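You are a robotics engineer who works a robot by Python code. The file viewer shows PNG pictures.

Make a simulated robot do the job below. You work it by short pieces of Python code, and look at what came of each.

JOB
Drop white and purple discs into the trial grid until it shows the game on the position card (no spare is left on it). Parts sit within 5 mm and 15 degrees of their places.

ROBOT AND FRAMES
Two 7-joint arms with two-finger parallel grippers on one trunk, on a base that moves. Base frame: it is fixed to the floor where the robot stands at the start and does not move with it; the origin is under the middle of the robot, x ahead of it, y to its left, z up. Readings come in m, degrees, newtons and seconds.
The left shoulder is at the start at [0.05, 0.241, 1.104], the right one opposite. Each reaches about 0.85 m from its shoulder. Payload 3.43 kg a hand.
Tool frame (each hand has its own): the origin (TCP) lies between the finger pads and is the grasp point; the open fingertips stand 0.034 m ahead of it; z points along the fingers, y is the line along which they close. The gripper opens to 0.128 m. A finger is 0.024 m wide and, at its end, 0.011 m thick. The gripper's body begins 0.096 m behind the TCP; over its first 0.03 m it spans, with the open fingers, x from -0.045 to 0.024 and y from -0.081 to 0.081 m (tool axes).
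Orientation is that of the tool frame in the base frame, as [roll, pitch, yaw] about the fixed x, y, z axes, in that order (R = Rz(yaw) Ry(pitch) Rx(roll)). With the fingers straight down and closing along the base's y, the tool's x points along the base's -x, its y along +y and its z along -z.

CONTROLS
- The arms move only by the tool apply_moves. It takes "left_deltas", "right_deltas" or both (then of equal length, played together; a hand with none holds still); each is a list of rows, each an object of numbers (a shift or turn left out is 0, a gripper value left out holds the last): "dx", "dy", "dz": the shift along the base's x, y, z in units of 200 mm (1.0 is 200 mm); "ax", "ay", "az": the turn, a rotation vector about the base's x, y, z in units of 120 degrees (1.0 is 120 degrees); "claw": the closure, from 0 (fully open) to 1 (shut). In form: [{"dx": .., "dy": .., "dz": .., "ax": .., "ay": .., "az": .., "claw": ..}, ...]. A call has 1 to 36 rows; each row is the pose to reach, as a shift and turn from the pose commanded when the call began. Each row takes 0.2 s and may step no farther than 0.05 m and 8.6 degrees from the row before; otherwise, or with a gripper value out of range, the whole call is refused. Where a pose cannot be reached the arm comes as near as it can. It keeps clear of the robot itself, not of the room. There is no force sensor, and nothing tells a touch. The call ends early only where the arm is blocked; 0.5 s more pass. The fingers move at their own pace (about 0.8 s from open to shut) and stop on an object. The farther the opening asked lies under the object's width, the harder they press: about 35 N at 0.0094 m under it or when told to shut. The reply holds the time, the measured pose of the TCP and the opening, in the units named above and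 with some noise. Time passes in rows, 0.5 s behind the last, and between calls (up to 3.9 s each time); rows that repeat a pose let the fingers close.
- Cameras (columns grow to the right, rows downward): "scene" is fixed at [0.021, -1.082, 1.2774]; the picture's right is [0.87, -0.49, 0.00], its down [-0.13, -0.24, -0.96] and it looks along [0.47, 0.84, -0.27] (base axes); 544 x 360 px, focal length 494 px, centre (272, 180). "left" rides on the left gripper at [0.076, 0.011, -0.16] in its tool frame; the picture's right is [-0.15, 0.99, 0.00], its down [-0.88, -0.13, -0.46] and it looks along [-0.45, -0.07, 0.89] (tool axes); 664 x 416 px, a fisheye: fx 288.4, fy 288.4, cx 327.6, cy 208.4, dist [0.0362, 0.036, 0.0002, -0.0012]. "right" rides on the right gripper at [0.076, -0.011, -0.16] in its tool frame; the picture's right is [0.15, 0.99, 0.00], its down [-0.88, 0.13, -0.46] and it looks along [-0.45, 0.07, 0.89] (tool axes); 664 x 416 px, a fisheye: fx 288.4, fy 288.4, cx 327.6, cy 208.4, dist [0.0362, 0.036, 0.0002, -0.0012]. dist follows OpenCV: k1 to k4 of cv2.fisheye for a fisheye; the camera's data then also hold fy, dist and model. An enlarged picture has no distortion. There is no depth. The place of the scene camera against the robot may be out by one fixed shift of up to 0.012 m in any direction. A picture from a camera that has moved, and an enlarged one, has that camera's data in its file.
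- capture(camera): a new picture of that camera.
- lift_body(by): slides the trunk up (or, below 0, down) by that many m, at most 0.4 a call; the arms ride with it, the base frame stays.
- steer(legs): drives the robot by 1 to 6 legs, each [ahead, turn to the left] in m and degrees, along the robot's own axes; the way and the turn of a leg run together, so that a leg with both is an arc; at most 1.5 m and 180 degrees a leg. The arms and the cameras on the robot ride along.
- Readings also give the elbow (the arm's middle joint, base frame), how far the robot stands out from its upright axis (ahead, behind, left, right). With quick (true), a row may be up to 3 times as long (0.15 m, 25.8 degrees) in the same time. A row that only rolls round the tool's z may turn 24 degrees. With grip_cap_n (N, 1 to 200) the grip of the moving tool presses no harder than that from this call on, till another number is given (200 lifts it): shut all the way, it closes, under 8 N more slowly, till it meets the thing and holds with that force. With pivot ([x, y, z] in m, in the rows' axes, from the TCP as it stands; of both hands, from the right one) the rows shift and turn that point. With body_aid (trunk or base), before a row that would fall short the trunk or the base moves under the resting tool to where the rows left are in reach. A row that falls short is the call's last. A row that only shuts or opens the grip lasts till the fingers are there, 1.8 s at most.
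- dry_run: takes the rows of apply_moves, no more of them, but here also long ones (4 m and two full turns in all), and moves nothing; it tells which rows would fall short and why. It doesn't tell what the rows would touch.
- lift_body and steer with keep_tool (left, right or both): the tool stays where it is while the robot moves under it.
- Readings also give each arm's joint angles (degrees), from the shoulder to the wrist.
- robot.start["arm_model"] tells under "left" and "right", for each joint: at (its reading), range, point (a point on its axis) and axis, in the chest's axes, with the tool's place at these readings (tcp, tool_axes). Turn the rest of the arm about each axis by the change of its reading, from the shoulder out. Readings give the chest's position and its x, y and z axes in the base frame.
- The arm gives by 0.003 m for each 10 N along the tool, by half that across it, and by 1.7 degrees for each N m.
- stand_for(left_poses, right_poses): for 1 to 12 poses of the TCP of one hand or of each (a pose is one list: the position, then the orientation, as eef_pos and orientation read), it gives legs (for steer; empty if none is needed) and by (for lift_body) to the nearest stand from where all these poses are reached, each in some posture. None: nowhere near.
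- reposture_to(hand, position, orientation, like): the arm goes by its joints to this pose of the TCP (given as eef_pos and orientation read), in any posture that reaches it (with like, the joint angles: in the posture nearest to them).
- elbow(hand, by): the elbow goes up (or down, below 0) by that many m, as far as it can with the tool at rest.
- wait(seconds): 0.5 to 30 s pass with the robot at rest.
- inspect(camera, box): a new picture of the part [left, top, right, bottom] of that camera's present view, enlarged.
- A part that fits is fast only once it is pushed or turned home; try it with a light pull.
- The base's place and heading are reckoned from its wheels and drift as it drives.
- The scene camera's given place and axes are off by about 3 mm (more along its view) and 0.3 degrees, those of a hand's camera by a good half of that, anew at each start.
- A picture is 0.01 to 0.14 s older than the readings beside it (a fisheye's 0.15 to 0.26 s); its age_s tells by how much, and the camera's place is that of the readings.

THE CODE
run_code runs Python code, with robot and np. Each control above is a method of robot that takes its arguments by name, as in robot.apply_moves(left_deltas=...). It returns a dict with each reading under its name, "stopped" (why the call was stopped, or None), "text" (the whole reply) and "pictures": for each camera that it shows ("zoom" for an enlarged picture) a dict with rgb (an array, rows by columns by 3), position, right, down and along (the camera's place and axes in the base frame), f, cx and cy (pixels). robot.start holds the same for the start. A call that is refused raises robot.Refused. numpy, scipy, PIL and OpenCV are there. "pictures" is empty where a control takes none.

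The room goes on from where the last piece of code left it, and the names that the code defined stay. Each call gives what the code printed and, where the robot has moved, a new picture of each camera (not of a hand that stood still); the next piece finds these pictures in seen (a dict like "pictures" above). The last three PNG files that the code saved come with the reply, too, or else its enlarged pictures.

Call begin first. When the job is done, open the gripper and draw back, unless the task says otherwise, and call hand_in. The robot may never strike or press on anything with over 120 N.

Request:
begin()

```text
The code runs in /workdir/runs/start0.
clock: 0.0
left_eef_pos: [0.3552, 0.1134, 1.1172]
left_orientation: [-179.9, 0.0, -180.0]
left_width: 0.1282
left_joint angles: [112.3, 29.5, -68.8, 102.3, -61.5, 115.2, -96.8]
left_elbow: [0.304, 0.3787, 1.215]
right_eef_pos: [0.324, -0.1843, 1.1242]
right_orientation: [179.9, -0.1, 179.9]
right_width: 0.1279
right_joint angles: [118.5, 43.9, -72.0, 110.7, -54.2, 115.2, -101.4]
right_elbow: [0.2555, -0.4418, 1.2224]
trunk travel left (down, up): [-0.275, 0.126]
robot x, y, heading: [-0.0009, -0.0, -0.0]
stands out: [0.4, 0.28, 0.444, 0.509]
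chest position: [-0.0003, 0.0003, 1.1035]
chest axes: [[1.0, 0.0, 0.0], [0.0, 1.0, 0.0], [0.0, 0.0, 1.0]]
at 0 s; pictures: scene, right, left
```

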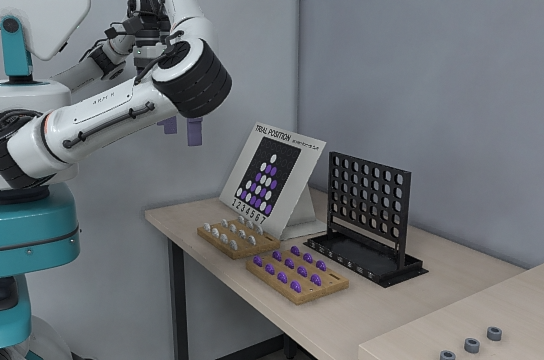

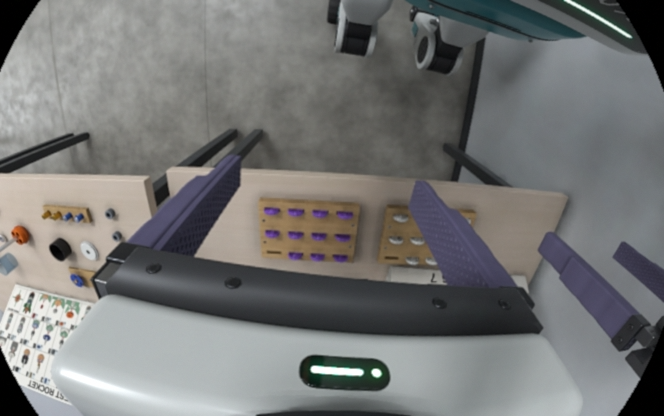

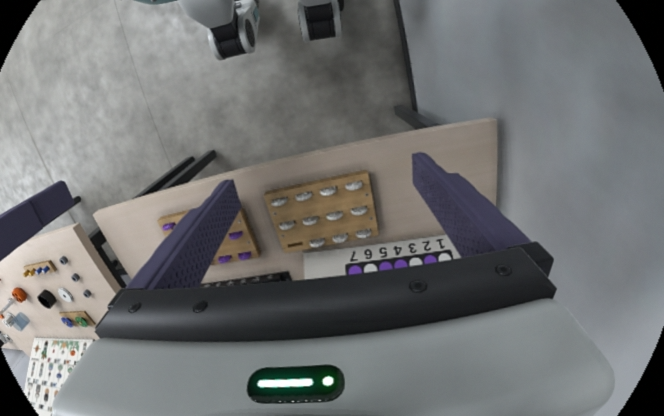

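```python
import numpy as np, json
from PIL import Image
print(robot.start.keys())
for k,v in robot.start['pictures'].items():
    print(k,{a:b for a,b in v.items() if a!='rgb'})
print(robot.start['arm_model'])
r=robot.inspect(camera='scene',box=[215,115,335,245])
z1=r['pictures']['zoom']; Image.fromarray(z1['rgb']).save('a.png'); print(z1['rgb'].shape)
r=robot.inspect(camera='scene',box=[295,140,435,295])
z2=r['pictures']['zoom']; Image.fromarray(z2['rgb']).save('b.png')
r=robot.inspect(camera='scene',box=[190,205,360,315])
z3=r['pictures']['zoom']; Image.fromarray(z3['rgb']).save('c.png')
print(r['text'])
```

```text
dict_keys(['stopped', 'text', 'clock', 'left_eef_pos', 'left_orientation', 'left_width', 'left_joint angles', 'left_elbow', 'right_eef_pos', 'right_orientation', 'right_width', 'right_joint angles', 'right_elbow', 'trunk travel left (down, up)', 'robot x, y, heading', 'stands out', 'chest position', 'chest axes', 'pictures', 'arm_model'])
scene {'position': array([ 0.021 , -1.082 ,  1.2774]), 'right': array([ 0.8722, -0.4891,  0.    ]), 'down': array([-0.132 , -0.2354, -0.9629]), 'along': array([ 0.4709,  0.8399, -0.2698]), 'f': 494.5, 'cx': 272.0, 'cy': 180.0, 'age_s': 0.036}
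right {'position': array([ 0.248 , -0.1948,  1.2834]), 'right': array([-0.1468,  0.9892,  0.0022]), 'down': array([0.8809, 0.1296, 0.4552]), 'along': array([ 0.4499,  0.0687, -0.8905]), 'f': 288.4, 'cx': 327.6, 'cy': 208.4, 'fy': 288.4, 'dist': array([ 0.0362,  0.036 ,  0.0002, -0.0012]), 'model': 'fisheye', 'age_s': 0.177}
left {'position': array([0.2786, 0.1257, 1.2768]), 'right': array([ 0.1445,  0.9895, -0.0013]), 'down': array([ 0.8808, -0.128 ,  0.4559]), 'along': array([ 0.4509, -0.0671, -0.89  ]), 'f': 288.4, 'cx': 327.6, 'cy': 208.4, 'fy': 288.4, 'dist': array([ 0.0362,  0.036 ,  0.0002, -0.0012]), 'model': 'fisheye', 'age_s': 0.22}
{'left': {'at': [112.32, 29.49, -68.83, 102.33, -61.49, 115.16, -96.84], 'range': [[-66.0, 170.0], [-23.0, 147.0], [-147.0, 147.0], [2.0, 144.0], [-164.0, 164.0], [-115.0, 115.0], [-172.0, 172.0]], 'point': [[0.05, 0.1768, 0.0], [0.05, 0.2412, 0.0], [0.1249, 0.2869, 0.0307], [0.3054, 0.3775, 0.1126], [0.3328, 0.2975, 0.1622], [0.355, 0.1143, 0.2491], [0.355, 0.1142, 0.1941]], 'axis': [[0.0, -1.0, 0.0], [-0.3797, 0.0, 0.9251], [-0.8052, -0.4923, -0.3305], [0.5186, -0.3143, -0.7952], [-0.109, 0.8981, -0.4261], [0.9927, 0.1203, -0.0003], [0.0002, 0.001, 1.0]], 'slides': [False, False, False, False, False, False, False], 'tcp': [0.355, 0.114, 0.0131], 'tool_axes': [[-1.0, -0.0012, 0.0002], [-0.0012, 1.0, -0.001], [-0.0002, -0.001, -1.0]]}, 'right': {'at': [118.46, 43.88, -72.02, 110.7, -54.19, 115.16, -101.42], 'range': [[-66.0, 170.0], [-23.0, 147.0], [-147.0, 147.0], [2.0, 144.0], [-164.0, 164.0], [-115.0, 115.0], [-172.0, 172.0]], 'point': [[0.05, -0.1767, 0.0], [0.05, -0.2411, 0.0], [0.1089, -0.3056, 0.0319], [0.2551, -0.4423, 0.1182], [0.2873, -0.3653, 0.1697], [0.3242, -0.1845, 0.2567], [0.3241, -0.1844, 0.2017]], 'axis': [[0.0, -1.0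, 0.0], [0.4766, 0.0, -0.8791], [0.6337, -0.6931, 0.3435], [-0.6414, -0.2225, 0.7343], [0.1806, 0.8864, 0.4263], [-0.98, 0.1991, 0.0012], [-0.001, 0.0014, -1.0]], 'slides': [False, False, False, False, False, False, False], 'tcp': [0.324, -0.1842, 0.0207], 'tool_axes': [[-1.0, 0.0011, 0.001], [0.0011, 1.0, 0.0014], [-0.001, 0.0014, -1.0]]}}
(360, 544, 3)
3.20 times; it has an f, cx and cy of its own
at 0 s; pictures: a.png, b.png, c.png
```

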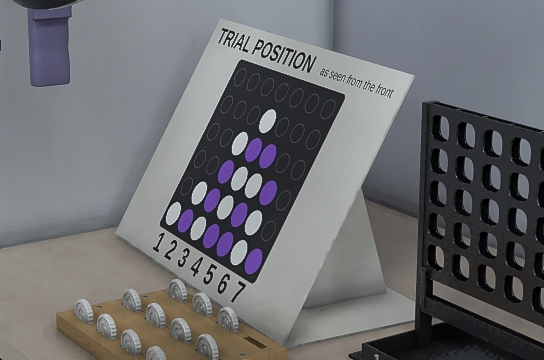

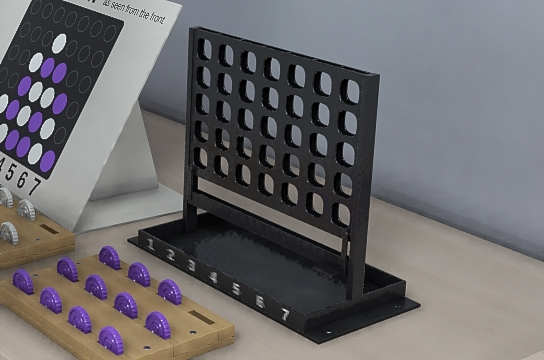

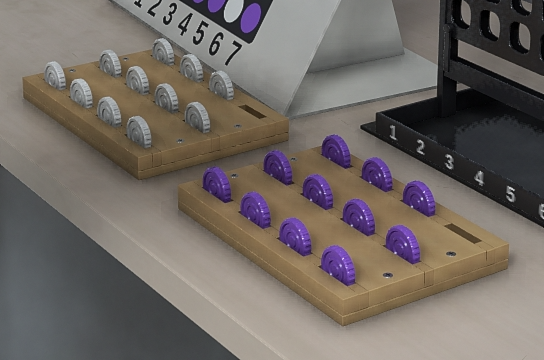

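```python
def zoom(cam,box,name,scale=2):
    r=robot.inspect(camera=cam,box=box)
    z=r['pictures']['zoom']
    im=Image.fromarray(z['rgb']); im=im.resize((int(im.width*scale),int(im.height*scale)),Image.LANCZOS); im.save(name)
    return z
z1=zoom('scene',[225,130,315,230],'a.png')
z2=zoom('scene',[320,205,420,285],'b.png')
z3=zoom('scene',[320,145,420,215],'c.png')
```

```text
at 0 s; pictures: a.png, b.png, c.png
```

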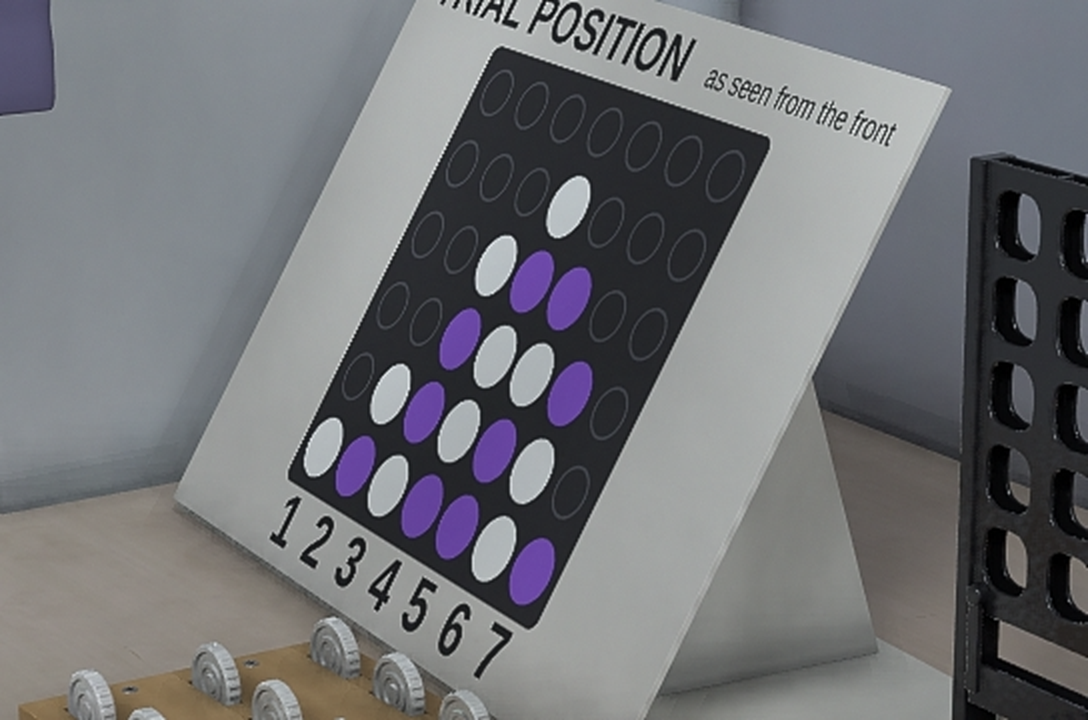

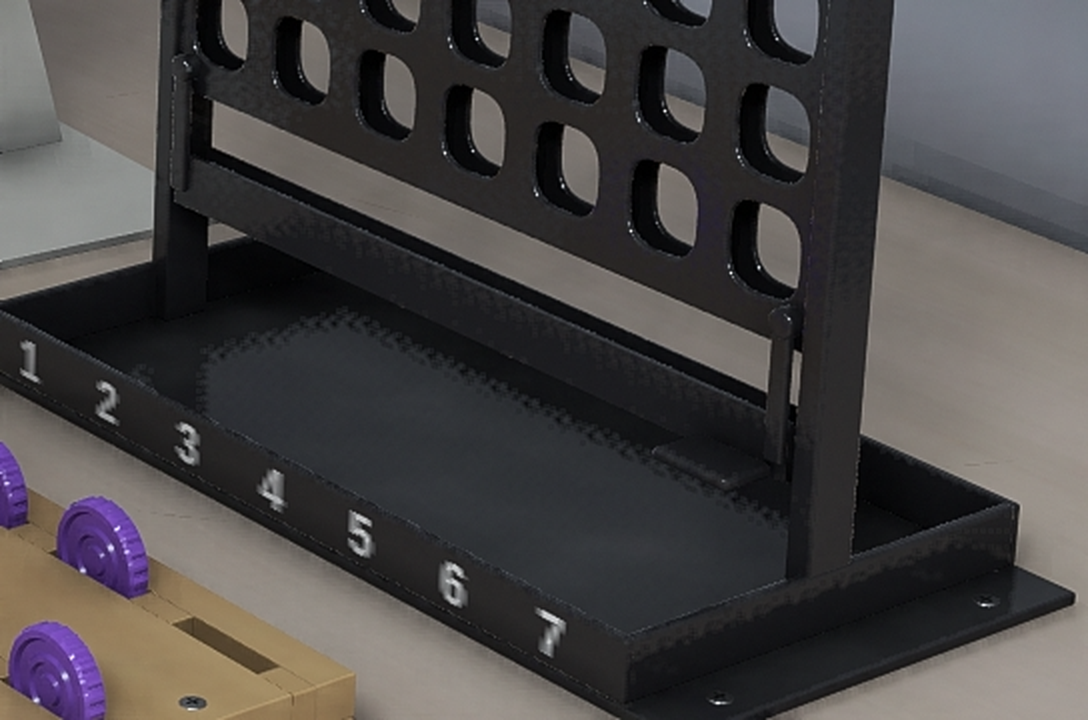

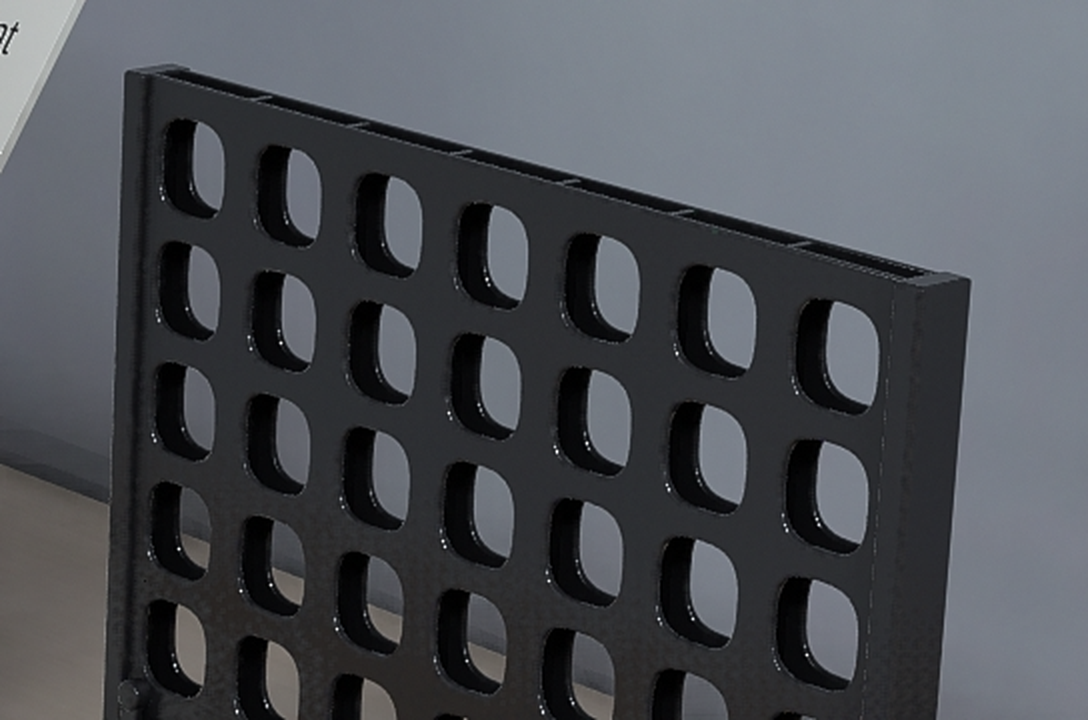

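```python
import cv2
from scipy.spatial.transform import Rotation as Rot
from scipy.optimize import least_squares
def ray(c,u,v):
    x=(u-c['cx'])/c['f']; y=(v-c['cy'])/c.get('fy',c['f'])
    if c.get('model')=='fisheye':
        td=np.hypot(x,y); k=c['dist']; t=td
        for _ in range(20):
            t=td/(1+k[0]*t**2+k[1]*t**4+k[2]*t**6+k[3]*t**8) if td<0.5 else t-(t*(1+k[0]*t**2+k[1]*t**4+k[2]*t**6+k[3]*t**8)-td)/(1+3*k[0]*t**2+5*k[1]*t**4+7*k[2]*t**6+9*k[3]*t**8)
        s=np.sin(t)/max(td,1e-9); d=x*s*c['right']+y*s*c['down']+np.cos(t)*c['along']
    else:
        d=x*c['right']+y*c['down']+c['along']
    return np.array(c['position']),d/np.linalg.norm(d)
def proj(c,P):
    P=np.atleast_2d(P)-c['position']
    x=P@c['right'];y=P@c['down'];z=P@c['along']
    if c.get('model')=='fisheye':
        r=np.hypot(x,y);t=np.arctan2(r,z);k=c['dist']
        td=t*(1+k[0]*t**2+k[1]*t**4+k[2]*t**6+k[3]*t**8); s=td/np.maximum(r,1e-12)
        return np.stack([c['cx']+c['f']*x*s,c['cy']+c['fy']*y*s],-1)
    return np.stack([c['cx']+c['f']*x/z,c['cy']+c['f']*y/z],-1)
def tri(rays):
    A=np.zeros((3,3));b=np.zeros(3)
    for o,d in rays:
        M=np.eye(3)-np.outer(d,d);A+=M;b+=M@o
    p=np.linalg.solve(A,b)
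    return p,[round(float(np.linalg.norm(np.cross(p-o,d))*1000),1) for o,d in rays]
def onz(c,u,v,z):
    o,d=ray(c,u,v);return o+d*(z-o[2])/d[2]
np.set_printoptions(precision=4,suppress=True,linewidth=150)
zr=zoom('right',[245,180,375,280],'a.png')
zl=zoom('left',[255,155,395,265],'b.png')
zs=zoom('scene',[235,235,360,315],'c.png')
for z in (zr,zl,zs): print({a:b for a,b in z.items() if a!='rgb'},z['rgb'].shape)
```

```text
{'position': array([ 0.248 , -0.1948,  1.2834]), 'right': array([-0.1468,  0.9892,  0.0022]), 'down': array([0.8809, 0.1296, 0.4552]), 'along': array([ 0.4499,  0.0687, -0.8905]), 'f': 1419.5, 'cx': 424.1, 'cy': 219.9, 'age_s': 0.177} (664, 664, 3)
{'position': array([0.2786, 0.1257, 1.2768]), 'right': array([ 0.1445,  0.9895, -0.0013]), 'down': array([ 0.8808, -0.128 ,  0.4559]), 'along': array([ 0.4509, -0.0671, -0.89  ]), 'f': 1328.1, 'cx': 344.6, 'cy': 324.1, 'age_s': 0.22} (664, 664, 3)
{'position': array([ 0.021 , -1.082 ,  1.2774]), 'right': array([ 0.8722, -0.4891,  0.    ]), 'down': array([-0.132 , -0.2354, -0.9629]), 'along': array([ 0.4709,  0.8399, -0.2698]), 'f': 2152.3, 'cx': 161.0, 'cy': -233.4, 'age_s': 0.036} (360, 544, 3)
at 0 s; pictures: a.png, b.png, c.png
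```

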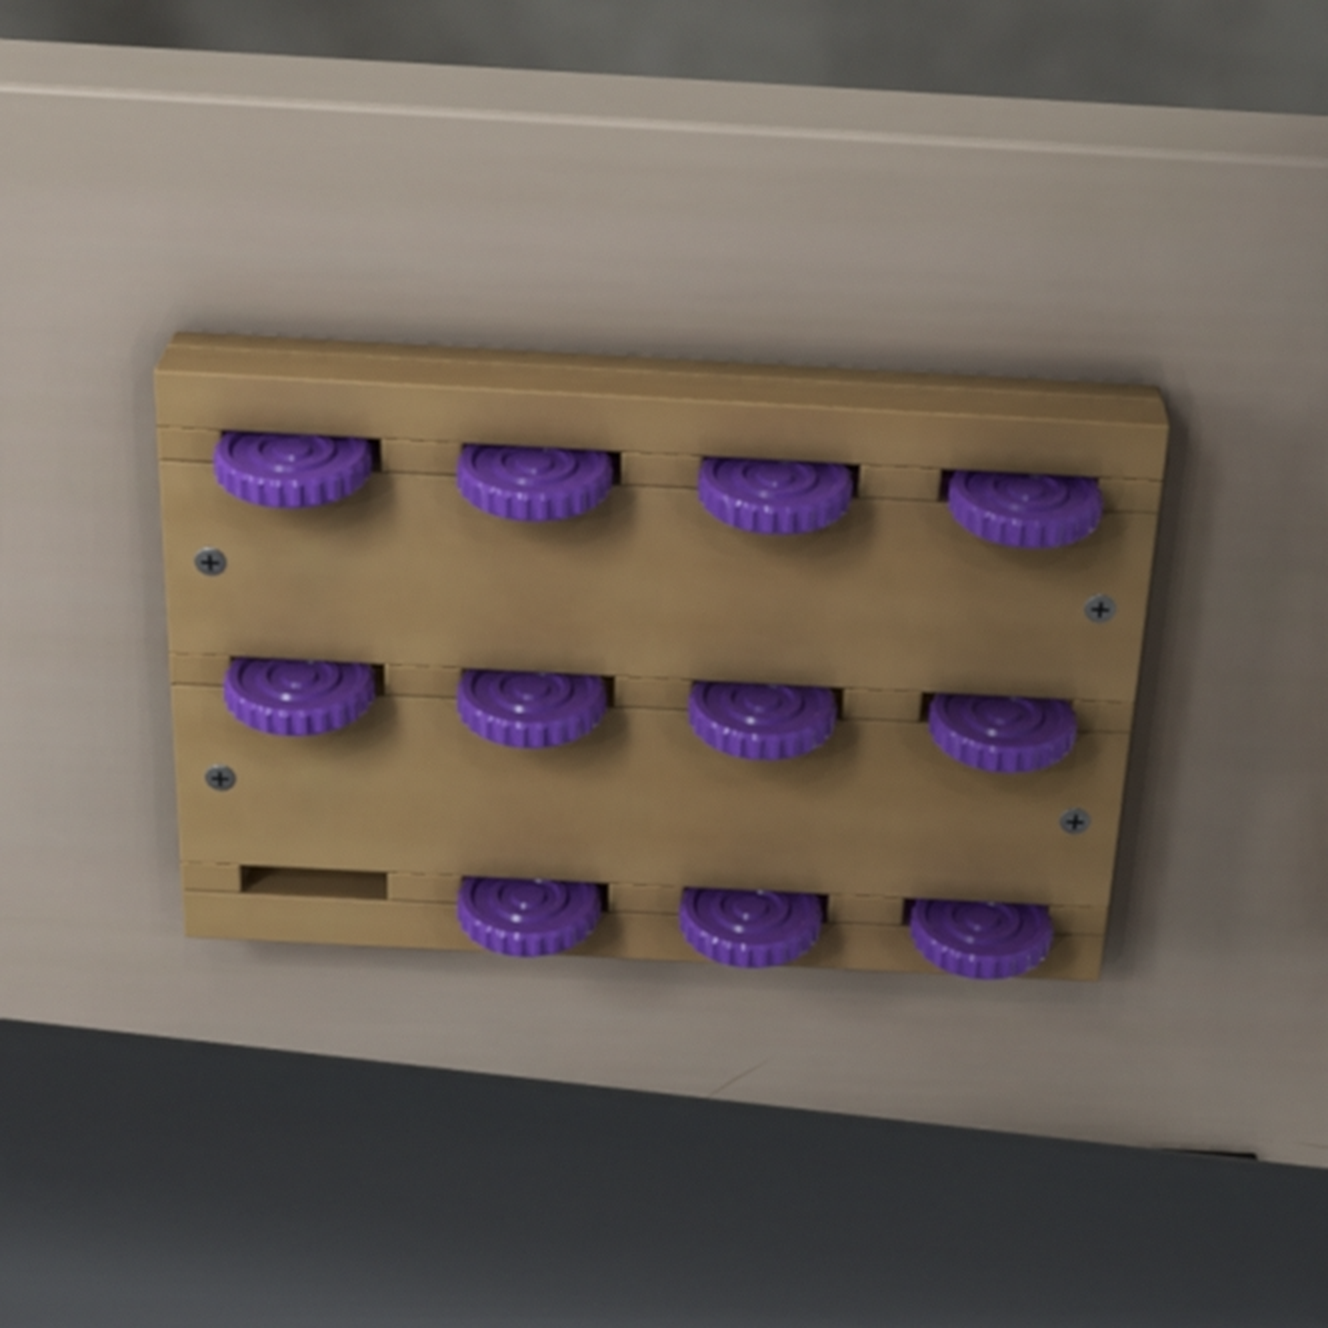

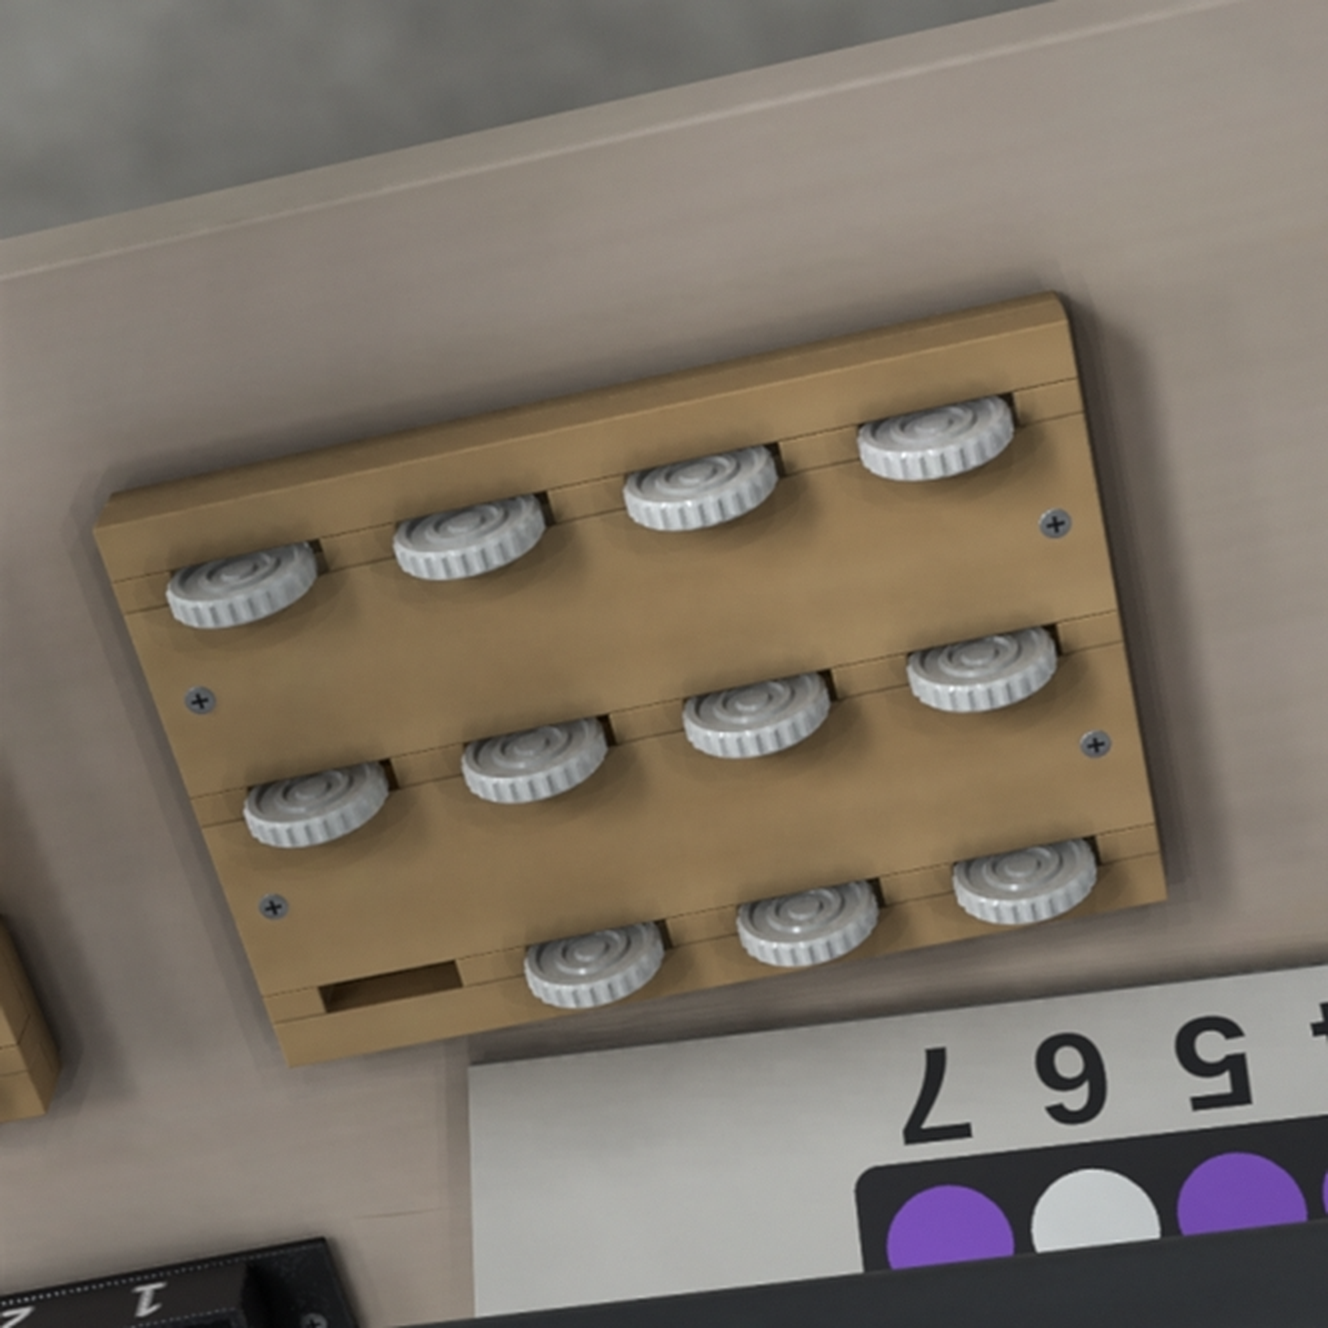

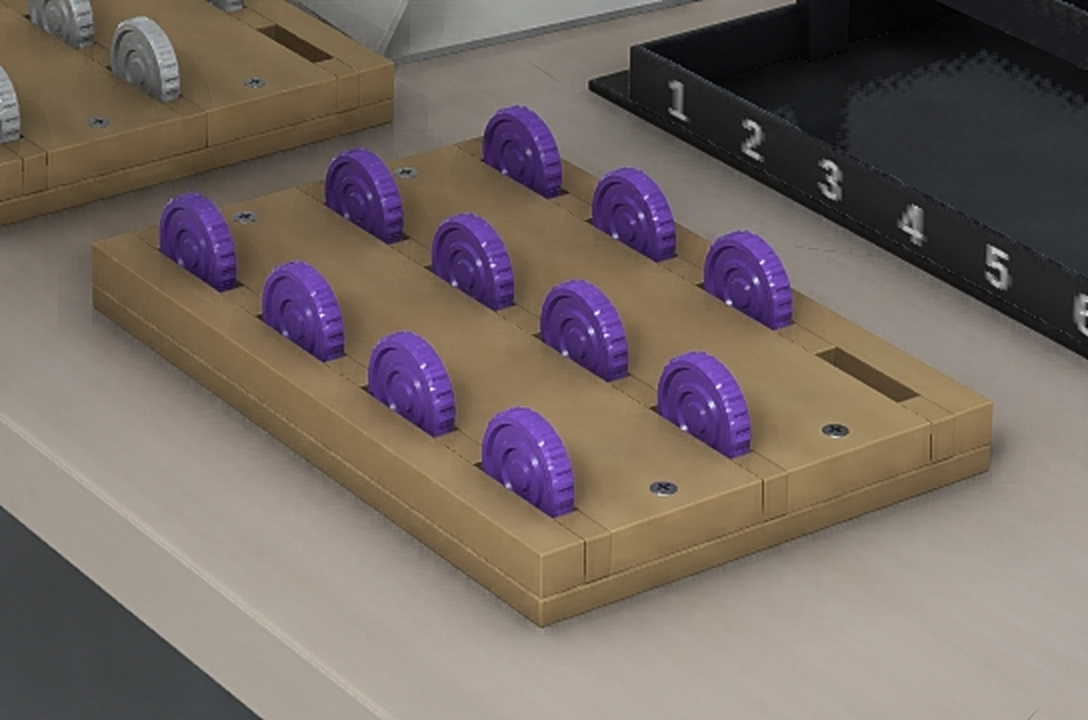

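```python
def R2(c,u,v,s=2): return ray(c,u/s,v/s)
for a,b in [((210,562),(663,489)),((220,778),(835,430)),((1100,608),(245,217)),((1074,821),(405,173))]:
    print(tri([R2(zr,*a),R2(zs,*b)]))
for a,b in [((200,700),(98,122)),((273,906),(254,83))]:
    print(tri([R2(zl,*a),R2(zs,*b)]))
zr0,zl0,zs0=zr,zl,zs
zg0=z3; zgb0=z2
```

```text
(array([ 0.5627, -0.2843,  0.7613]), [2.4, 2.4])
(array([ 0.6179, -0.2797,  0.761 ]), [2.7, 2.7])
(array([ 0.546 , -0.0962,  0.7628]), [2.8, 2.8])
(array([ 0.6011, -0.0916,  0.7622]), [2.8, 2.8])
(array([ 0.5375, -0.0213,  0.7653]), [2.3, 2.3])
(array([ 0.5924, -0.0171,  0.7647]), [2.3, 2.3])
at 0 s; pictures: none, as the robot has not moved
```

```python
sc=robot.start['pictures']['scene']
# tray corner: top and bottom
p=onz(zs0,541/2,556/2,0.7612);print('tray corner',p)
def onvert(c,u,v,p):
    o,d=ray(c,u,v);t=((p-o)[:2]@d[:2])/(d[:2]@d[:2]);return o+t*d
print(onvert(zs0,541/2,626/2,p))
zt=0.741
for n,(u,v) in dict(flange_far=(1073,598),box_near=(627,700)).items(): print(n,onz(zgb0,u/2,v/2,zt+0.003))
a=onz(zgb0,627/2,700/2,zt+0.003);b=onz(zgb0,1015/2,560/2,zt+0.003);print(a,b)
m=(a+b)/2
print('top right end',onvert(zg0,945/2,280/2,m))
c=onz(zs0,633/2,100/2,zt+0.003);print(c)
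m2=m+(c-a);print('top left end',onvert(zg0,155/2,68/2,m2))
# card
for u,v in [(175,498),(655,715)]: print('card',onz(z1,u/2,v/2,zt))
```

```text
tray corner [ 0.522  -0.2961  0.7612]
[ 0.5222 -0.2962  0.7424]
flange_far [ 0.8821 -0.3182  0.744 ]
box_near [ 0.739  -0.3045  0.744 ]
[ 0.739  -0.3045  0.744 ] [ 0.8858 -0.2937  0.744 ]
top right end [ 0.8117 -0.2984  0.9956]
[ 0.7157 -0.0416  0.744 ]
top left end [ 0.7904 -0.0371  0.9951]
card [0.6705 0.461  0.741 ]
card [0.7269 0.0957 0.741 ]
at 0 s; pictures: none, as the robot has not moved
```

```python
def ori(yaw): return [180,0,yaw]
poses=[[0.79,-0.06,1.07]+ori(95),[0.81,-0.28,1.07]+ori(95),[0.79,-0.06,1.03]+ori(95),[0.54,-0.28,0.80]+ori(95),[0.50,0.16,0.80]+ori(95),[0.60,0.16,0.80]+ori(95)]
r=robot.stand_for(right_poses=poses);print(r['text'])
print(Rot.from_euler('xyz',[180,0,95],degrees=True).as_matrix())
z=zoom('scene',[0,120,330,360],'a.png')
```

```text
legs: [[0.225, 0.0], [0.0, 15.0]]
by: 0.1
[[-0.0872  0.9962  0.    ]
 [ 0.9962  0.0872  0.    ]
 [-0.      0.     -1.    ]]
at 0 s; pictures: scene, a.png
```

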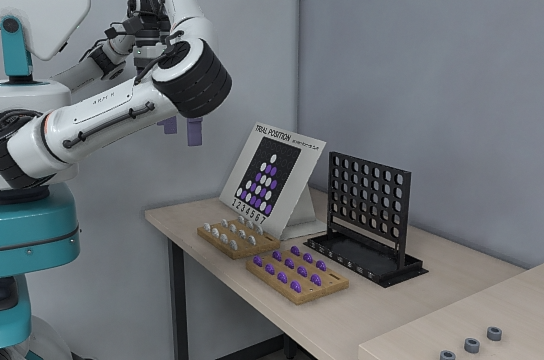

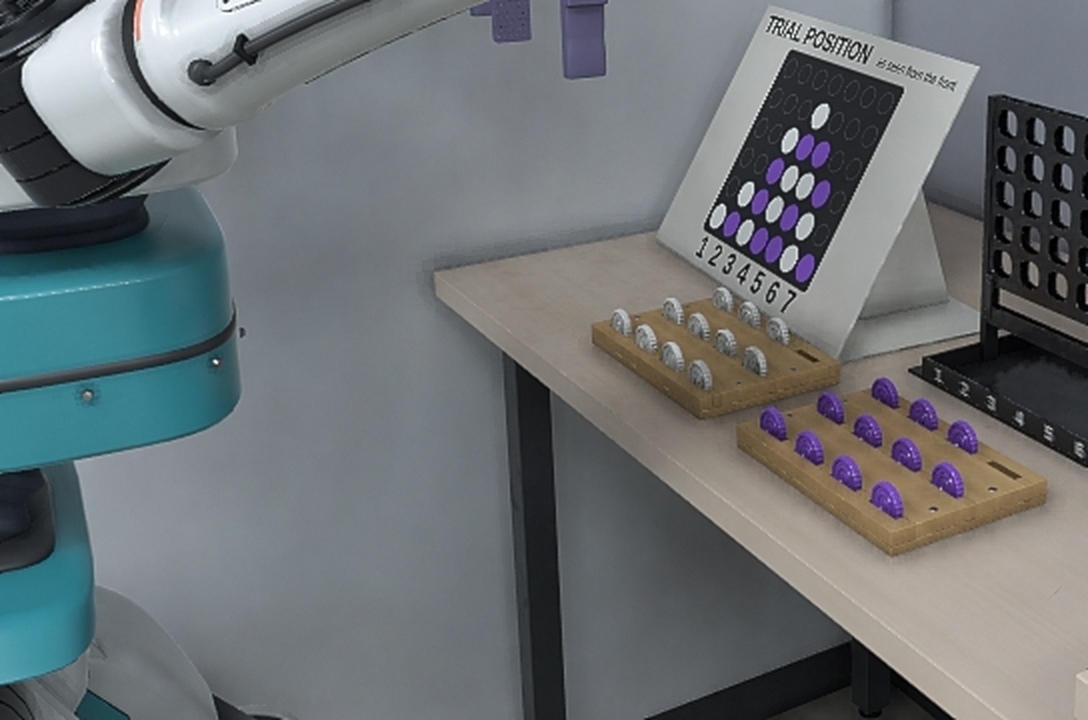

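```python
L0=robot.start['pictures']['left'];R0=robot.start['pictures']['right']
for u,v in [(497,120),(497,235),(95,212),(300,158)]: print('L table',onz(L0,u,v,0.744))
for u,v in [(168,170),(568,196),(350,178)]: print('R table',onz(R0,u,v,0.744))
for u,v in [(398,0),(414,108)]: print('L wall foot',onz(L0,u,v,0.0))
print('card corner',onz(zl0,470/2,1066/2,0.745),onz(zl0,1327/2,965/2,0.745))
for u,v in [(436,272),(655,240),(843,360)]: print(onz(z,u/2,v/2,0.742))
for u,v in [(253,150),(248,155),(240,135),(340,57),(375,55),(420,70)]: print('wheel',onz(R0,u,v,0.05))
```

```text
L table [0.3999 0.4516 0.744 ]
L table [0.68   0.4836 0.744 ]
L table [ 0.473  -0.5065  0.744 ]
L table [0.433  0.0487 0.744 ]
R table [ 0.4787 -0.5067  0.744 ]
R table [0.3962 0.4477 0.744 ]
R table [ 0.4463 -0.1188  0.744 ]
L wall foot [0.0113 0.4565 0.    ]
L wall foot [0.4838 0.4827 0.    ]
card corner [0.654  0.0159 0.745 ] [0.6544 0.2245 0.745 ]
[0.4098 0.4625 0.742 ]
[0.6642 0.45   0.742 ]
[0.6729 0.0292 0.742 ]
wheel [ 0.6293 -0.4733  0.05  ]
wheel [ 0.6555 -0.4953  0.05  ]
wheel [ 0.5666 -0.5369  0.05  ]
wheel [ 0.1837 -0.1509  0.05  ]
wheel [ 0.1505 -0.0117  0.05  ]
wheel [0.1718 0.1874 0.05  ]
at 0 s; pictures: none, as the robot has not moved
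```

```python
AM=robot.start['arm_model']
def fk(h,q):
    m=AM[h];T=np.eye(4);pts=[]
    for i in range(7):
        p=np.array(m['point'][i]);a=np.array(m['axis'][i]);a=a/np.linalg.norm(a)
        pts.append(T[:3,:3]@p+T[:3,3])
        R=Rot.from_rotvec(a*np.radians(q[i]-m['at'][i])).as_matrix()
        S=np.eye(4);S[:3,:3]=R;S[:3,3]=p-R@p;T=T@S
    return T[:3,:3]@np.array(m['tcp'])+T[:3,3],T[:3,:3]@np.array(m['tool_axes']).T,np.array(pts)
for q in ([0,0,0,5,0,0,0],[0,10,0,90,0,0,0],[0,10,0,130,0,0,0],[20,5,0,130,0,0,0],[20,5,-20,130,0,-30,0],[-20,10,0,120,0,30,0]):
    p,R,pts=fk('left',q);print(q,p,R[:,2],R[:,0],'elbow',pts[3],'wrist',pts[5])
def ik(h,p,R,q0,w=0.002):
    lo,hi=np.array(AM[h]['range']).T
    def f(q):
        a,b,_=fk(h,q)
        return np.r_[(a-p)*100,Rot.from_matrix(b@R.T).as_rotvec()*30,w*(q-q0)]
    s=least_squares(f,np.clip(q0,lo+1.01,hi-1.01),bounds=(lo+1,hi-1));return s.x,np.linalg.norm(s.fun[:6])
R95=Rot.from_euler('xyz',[180,0,95],degrees=True).as_matrix()
for base,cz in ((0.22,1.2),(0.25,1.2),(0.25,1.15)):
  print(base,cz)
  for P in poses:
    q,e=ik('right',np.array(P[:3])-[base,0,cz],R95,np.array([100,40,-60,70,-50,90,-30.]));print(P[:3],q.round(0),round(e,3),fk('right',q)[2][3])
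```

```text
[0, 0, 0, 5, 0, 0, 0] [ 0.0967  0.2413 -0.8456] [ 0.0872  0.0002 -0.9962] [-0.9962  0.0001 -0.0872] elbow [ 0.0699  0.2411 -0.31  ] wrist [ 0.0761  0.2413 -0.6105]
[0, 10, 0, 90, 0, 0, 0] [ 0.6059  0.2985 -0.325 ] [1. 0. 0.] [ 0.      0.1738 -0.9848] elbow [ 0.0699  0.295  -0.3053] wrist [ 0.3699  0.2986 -0.325 ]
[0, 10, 0, 130, 0, 0, 0] [0.4934 0.2379 0.0189] [ 0.766  -0.1116  0.633 ] [ 0.6428  0.1331 -0.7544] elbow [ 0.0699  0.295  -0.3053] wrist [ 0.3126  0.2643 -0.1305]
[20, 5, 0, 130, 0, 0, 0] [0.4601 0.2396 0.1696] [ 0.5008 -0.056   0.8637] [ 0.865   0.0669 -0.4972] elbow [ 0.1744  0.2682 -0.2834] wrist [ 0.3419  0.2528 -0.0342]
[20, 5, -20, 130, 0, -30, 0] [0.5234 0.0805 0.0595] [ 0.8205 -0.3506  0.4515] [ 0.4907  0.0268 -0.8709] elbow [ 0.1734  0.2613 -0.2843] wrist [ 0.3297  0.1633 -0.047 ]
[-20, 10, 0, 120, 0, 30, 0] [ 0.4422  0.2365 -0.1144] [ 0.7615 -0.1504  0.6304] [ 0.6454  0.0869 -0.7589] elbow [-0.0357  0.295  -0.2937] wrist [ 0.2625  0.272  -0.2632]
0.22 1.2
[0.79, -0.06, 1.07] [102.   8. -90.  54. -81.  98. -48.] 0.001 [ 0.3535 -0.264   0.0625]
[0.81, -0.28, 1.07] [101.  33. -89.  59. -86. 100. -69.] 0.001 [ 0.3167 -0.3923  0.0503]
[0.79, -0.06, 1.03] [ 98.   9. -92.  57. -83.  94. -47.] 0.001 [ 0.3563 -0.2702  0.0427]
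[0.54, -0.28, 0.8] [  64.   68.  -96.  125. -116.   72.  -33.] 0.002 [ 0.171  -0.5204 -0.0622]
[0.5, 0.16, 0.8] [  74.  -18. -108.   81. -103.   75.    8.] 0.001 [ 0.3263 -0.1258 -0.083 ]
[0.6, 0.16, 0.8] [  76.  -19. -107.   61.  -96.   73.  -12.] 0.001 [ 0.327  -0.1223 -0.0752]
0.25 1.2
[0.79, -0.06, 1.07] [102.  13. -89.  66. -81.  98. -41.] 0.001 [ 0.3505 -0.2893  0.0624]
[0.81, -0.28, 1.07] [100.  39. -87.  70. -86. 101. -63.] 0.001 [ 0.3006 -0.4191  0.0449]
[0.79, -0.06, 1.03] [ 98.  14. -91.  69. -83.  94. -40.] 0.0 [ 0.3531 -0.2943  0.0426]
[0.54, -0.28, 0.8] [  61.   71.  -96.  130. -120.   72.  -30.] 0.002 [ 0.1549 -0.5274 -0.0596]
[0.5, 0.16, 0.8] [  74.  -19. -109.   85. -105.   76.   13.] 0.001 [ 0.3231 -0.1213 -0.0871]
[0.6, 0.16, 0.8] [  76.  -18. -107.   68.  -98.   74.   -5.] 0.001 [ 0.3286 -0.1268 -0.0764]
0.25 1.15
[0.79, -0.06, 1.07] [106.  11. -87.  61. -78. 102. -43.] 0.001 [ 0.3458 -0.2789  0.0871]
[0.81, -0.28, 1.07] [105.  36. -86.  65. -84. 107. -65.] 0.001 [ 0.3027 -0.4084  0.0684]
[0.79, -0.06, 1.03] [103.  12. -89.  65. -80.  99. -41.] 0.001 [ 0.3497 -0.2876  0.0673]
[0.54, -0.28, 0.8] [  67.   74.  -93.  135. -112.   78.  -31.] 0.002 [ 0.1458 -0.5337 -0.0417]
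[0.5, 0.16, 0.8] [  81.  -19. -105.   89.  -98.   78.   15.] 0.001 [ 0.3326 -0.1215 -0.0482]
[0.6, 0.16, 0.8] [  82.  -17. -104.   73.  -94.   77.   -4.] 0.001 [ 0.3376 -0.1321 -0.044 ]
at 0 s; pictures: none, as the robot has not moved
```

```python
q0=np.array(AM['left']['at'])
for q in ([135,10,-45,70,-45,100,-90],[140,8,-40,60,-50,90,-90],[135,8,-30,50,-40,90,-120],[140,10,-45,75,-45,100,-110]):
    q=np.array(q,float);p,R,pts=fk('left',q);print(q,'tcp',p,'z',R[:,2],'x',R[:,0],'elbow',pts[3],'wrist',pts[5])
    path=[fk('left',q0+(q-q0)*t) for t in np.linspace(0,1,11)]
    print('   max elbow y',max(a[2][3][1] for a in path),'max tcp y',max(a[0][1] for a in path))
for base,cz,hd in ((0.21,1.2,10),(0.22,1.2,8)):
  print(base,cz,hd);Rb=Rot.from_euler('z',hd,degrees=True).as_matrix()
  for P in poses:
    q,e=ik('right',Rb.T@(np.array(P[:3])-[base,0,cz]),Rb.T@R95,np.array([100,40,-60,70,-50,90,-30.]));print(P[:3],q.round(0),round(e,3),fk('right',q)[2][3])
```

```text
[135.  10. -45.  70. -45. 100. -90.] tcp [ 0.2004 -0.0454  0.2987] z [-0.1193 -0.6611 -0.7408] x [-0.9776  0.2085 -0.0287] elbow [0.2576 0.281  0.2276] wrist [0.2285 0.1107 0.4735]
   max elbow y 0.3775 max tcp y 0.114
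[140.   8. -40.  60. -50.  90. -90.] tcp [ 0.1887 -0.0678  0.3964] z [-0.0947 -0.8632 -0.496 ] x [-0.9856  0.1514 -0.0754] elbow [0.2368 0.2715 0.2463] wrist [0.211  0.1359 0.5134]
   max elbow y 0.3775 max tcp y 0.114
[ 135.    8.  -30.   50.  -40.   90. -120.] tcp [ 0.1836 -0.0109  0.4588] z [-0.4061 -0.8768 -0.2576] x [-0.8006  0.4772 -0.3624] elbow [0.2558 0.2744 0.2303] wrist [0.2794 0.196  0.5195]
   max elbow y 0.3775 max tcp y 0.114
[ 140.   10.  -45.   75.  -45.  100. -110.] tcp [ 0.1601 -0.0462  0.2887] z [-0.0278 -0.6182 -0.7855] x [-0.7982  0.4867 -0.3549] elbow [0.237  0.281  0.2448] wrist [0.1667 0.0998 0.4741]
   max elbow y 0.3775 max tcp y 0.114
0.21 1.2 10
[0.79, -0.06, 1.07] [101.  25. -88.  68. -83.  99. -41.] 0.0 [ 0.335  -0.3517  0.0553]
[0.81, -0.28, 1.07] [ 99.  50. -85.  70. -88. 103. -64.] 0.0 [ 0.2623 -0.4649  0.037 ]
[0.79, -0.06, 1.03] [ 97.  26. -90.  70. -85.  95. -40.] 0.0 [ 0.3359 -0.3571  0.0363]
[0.54, -0.28, 0.8] [  61.   81.  -97.  130. -118.   66.  -30.] 0.002 [ 0.1065 -0.5446 -0.0347]
[0.5, 0.16, 0.8] [  73.   -7. -105.   88. -106.   77.   14.] 0.001 [ 0.3411 -0.1833 -0.0918]
[0.6, 0.16, 0.8] [  76.   -6. -104.   72. -100.   74.   -4.] 0.001 [ 0.3464 -0.1908 -0.0782]
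0.22 1.2 8
[0.79, -0.06, 1.07] [101.  22. -89.  68. -83.  99. -40.] 0.0 [ 0.3388 -0.3405  0.0567]
[0.81, -0.28, 1.07] [ 99.  48. -86.  71. -88. 103. -63.] 0.0 [ 0.2694 -0.4577  0.0382]
[0.79, -0.06, 1.03] [ 97.  23. -90.  71. -85.  95. -39.] 0.0 [ 0.3401 -0.3458  0.0375]
[0.54, -0.28, 0.8] [  61.   79.  -97.  130. -119.   67.  -30.] 0.002 [ 0.1155 -0.5422 -0.0398]
[0.5, 0.16, 0.8] [  73.  -10. -106.   88. -106.   77.   14.] 0.001 [ 0.3382 -0.1697 -0.0913]
[0.6, 0.16, 0.8] [  76.   -8. -105.   72. -100.   74.   -4.] 0.001 [ 0.3439 -0.1773 -0.0781]
at 0 s; pictures: none, as the robot has not moved
```

```python
def f(q):
    p,R,pts=fk('left',q)
    zd=np.array([0.55,-0.55,-0.6]);zd/=np.linalg.norm(zd)
    return np.r_[(p-[0.48,0.10,0.30])*30,(R[:,2]-zd)*3,(pts[3][1]-0.28)*100,max(0,0.2-pts[3][2])*100,0.004*(q-q0),(R[2,0]+0.6)*1.0]
lo,hi=np.array(AM['left']['range']).T
s=least_squares(f,np.clip(q0,lo+6,hi-6),bounds=(lo+5,hi-5));qL=s.x
p,R,pts=fk('left',qL);print(qL.round(0),p,R,pts[3],pts[5])
path=[fk('left',q0+(qL-q0)*t) for t in np.linspace(0,1,11)]
for a in path: print(a[0],a[2][3],a[2][5])
```

```text
[ 137.   10.  -59.   33.  -82.  110. -146.] [0.4877 0.0944 0.3095] [[-0.872   0.2313  0.4315]
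 [ 0.0022  0.8832 -0.4689]
 [-0.4896 -0.4079 -0.7707]] [0.2511 0.2807 0.2334] [0.3858 0.2051 0.4913]
[0.355  0.114  0.0131] [0.3054 0.3775 0.1126] [0.355  0.1143 0.2491]
[0.3782 0.1016 0.0445] [0.304  0.3683 0.1257] [0.3667 0.1178 0.2797]
[0.3992 0.0919 0.077 ] [0.3017 0.3589 0.1388] [0.3761 0.1231 0.3098]
[0.418  0.0848 0.11  ] [0.2984 0.3495 0.1518] [0.3832 0.13   0.339 ]
[0.4344 0.0802 0.1428] [0.2943 0.3399 0.1646] [0.3883 0.1384 0.3668]
[0.4485 0.078  0.175 ] [0.2892 0.3302 0.1771] [0.3914 0.1479 0.3931]
[0.4603 0.0779 0.206 ] [0.2832 0.3205 0.1892] [0.3929 0.1583 0.4174]
[0.47   0.0798 0.2354] [0.2764 0.3106 0.201 ] [0.3929 0.1695 0.4395]
[0.4777 0.0833 0.2626] [0.2688 0.3007 0.2123] [0.3916 0.1812 0.4593]
[0.4836 0.0883 0.2874] [0.2603 0.2907 0.2232] [0.3891 0.1931 0.4766]
[0.4877 0.0944 0.3095] [0.2511 0.2807 0.2334] [0.3858 0.2051 0.4913]
at 0 s; pictures: none, as the robot has not moved
```

```python
r=robot.lift_body(by=0.10);print(r['text'])
cp=np.array(r['chest position'])
p,R,pts=fk('left',qL)
r=robot.reposture_to(hand='left',position=(p+cp).tolist(),orientation=Rot.from_matrix(R).as_euler('xyz',degrees=True).tolist(),like=qL.tolist());print(r['text'])
last=r
```

```text
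clock: 1.8
left_eef_pos: [0.3561, 0.1133, 1.2169]
left_orientation: [-179.9, 0.0, -180.0]
left_width: 0.1282
left_joint angles: [112.1, 29.5, -68.7, 102.4, -61.6, 115.2, -96.8]
left_elbow: [0.3073, 0.3773, 1.3168]
right_eef_pos: [0.3249, -0.1862, 1.224]
right_orientation: [179.9, -0.1, 179.9]
right_width: 0.1279
right_joint angles: [118.2, 44.0, -71.9, 110.8, -54.3, 115.2, -101.4]
right_elbow: [0.2539, -0.4459, 1.3184]
trunk travel left (down, up): [-0.375, 0.026]
robot x, y, heading: [-0.0009, -0.0, -0.0]
stands out: [0.401, 0.28, 0.444, 0.509]
chest position: [-0.0006, 0.0004, 1.2046]
chest axes: [[1.0, 0.0, -0.0002], [0.0, 1.0, 0.0], [0.0002, 0.0, 1.0]]
clock: 4.4
left_eef_pos: [0.4869, 0.0941, 1.514]
left_orientation: [-152.3, 29.0, 179.9]
left_width: 0.1282
left_joint angles: [138.5, 10.1, -61.6, 31.2, -80.1, 109.7, -147.0]
left_elbow: [0.2475, 0.2793, 1.4453]
right_eef_pos: [0.324, -0.1839, 1.2247]
right_orientation: [179.9, -0.1, 179.9]
right_width: 0.1279
right_joint angles: [118.3, 43.8, -71.8, 110.6, -54.3, 115.3, -101.4]
right_elbow: [0.257, -0.4407, 1.3203]
trunk travel left (down, up): [-0.375, 0.026]
robot x, y, heading: [-0.0009, -0.0, -0.0]
stands out: [0.529, 0.28, 0.348, 0.508]
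chest position: [0.0007, -0.0012, 1.2037]
chest axes: [[1.0, 0.0, 0.0], [0.0, 1.0, -0.0001], [0.0, 0.0001, 1.0]]
at 4 s; pictures: scene, right, left
```

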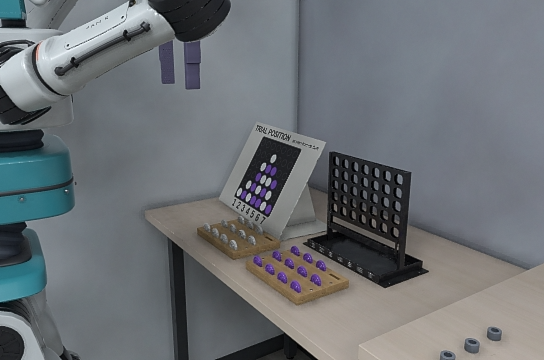

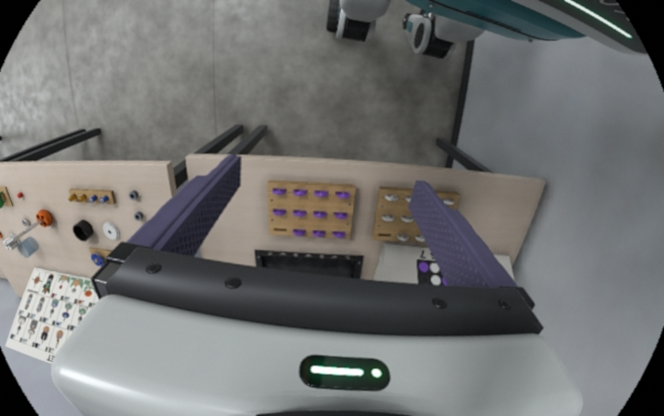

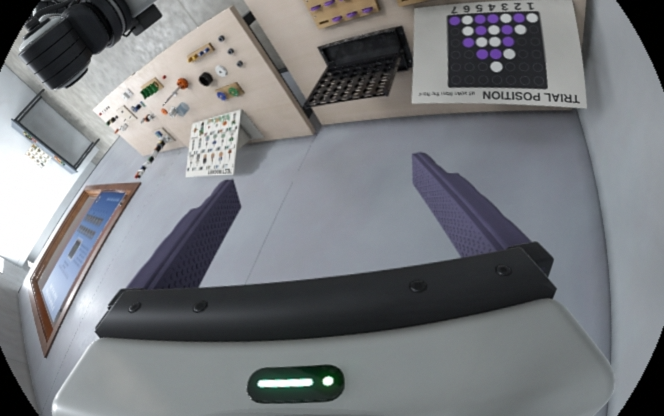

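```python
z=robot.inspect(camera='left',box=[405,0,595,120])['pictures']['zoom']
Image.fromarray(z['rgb'][::-1,::-1]).resize((1328,1328),Image.LANCZOS).save('a.png')
r=robot.steer(legs=[[0.21,0],[0,7]]);print(r['text']);last=r
```

```text
clock: 6.9
left_eef_pos: [0.6814, 0.152, 1.5148]
left_orientation: [-152.0, 29.3, -173.3]
left_width: 0.1282
left_joint angles: [138.2, 10.7, -61.5, 32.4, -80.0, 109.4, -146.4]
left_elbow: [0.4225, 0.3105, 1.4393]
right_eef_pos: [0.552, -0.1433, 1.2238]
right_orientation: [179.9, -0.2, -173.2]
right_width: 0.1279
right_joint angles: [118.4, 43.8, -71.8, 110.6, -54.2, 115.3, -101.4]
right_elbow: [0.5161, -0.4064, 1.3211]
trunk travel left (down, up): [-0.374, 0.027]
robot x, y, heading: [0.2081, 0.0007, 6.9]
stands out: [0.529, 0.28, 0.351, 0.508]
chest position: [0.2089, 0.0008, 1.2034]
chest axes: [[0.9929, 0.1188, 0.0], [-0.1188, 0.9929, -0.0003], [0.0, 0.0003, 1.0]]
at 7 s; pictures: scene, right, left, a.png
```

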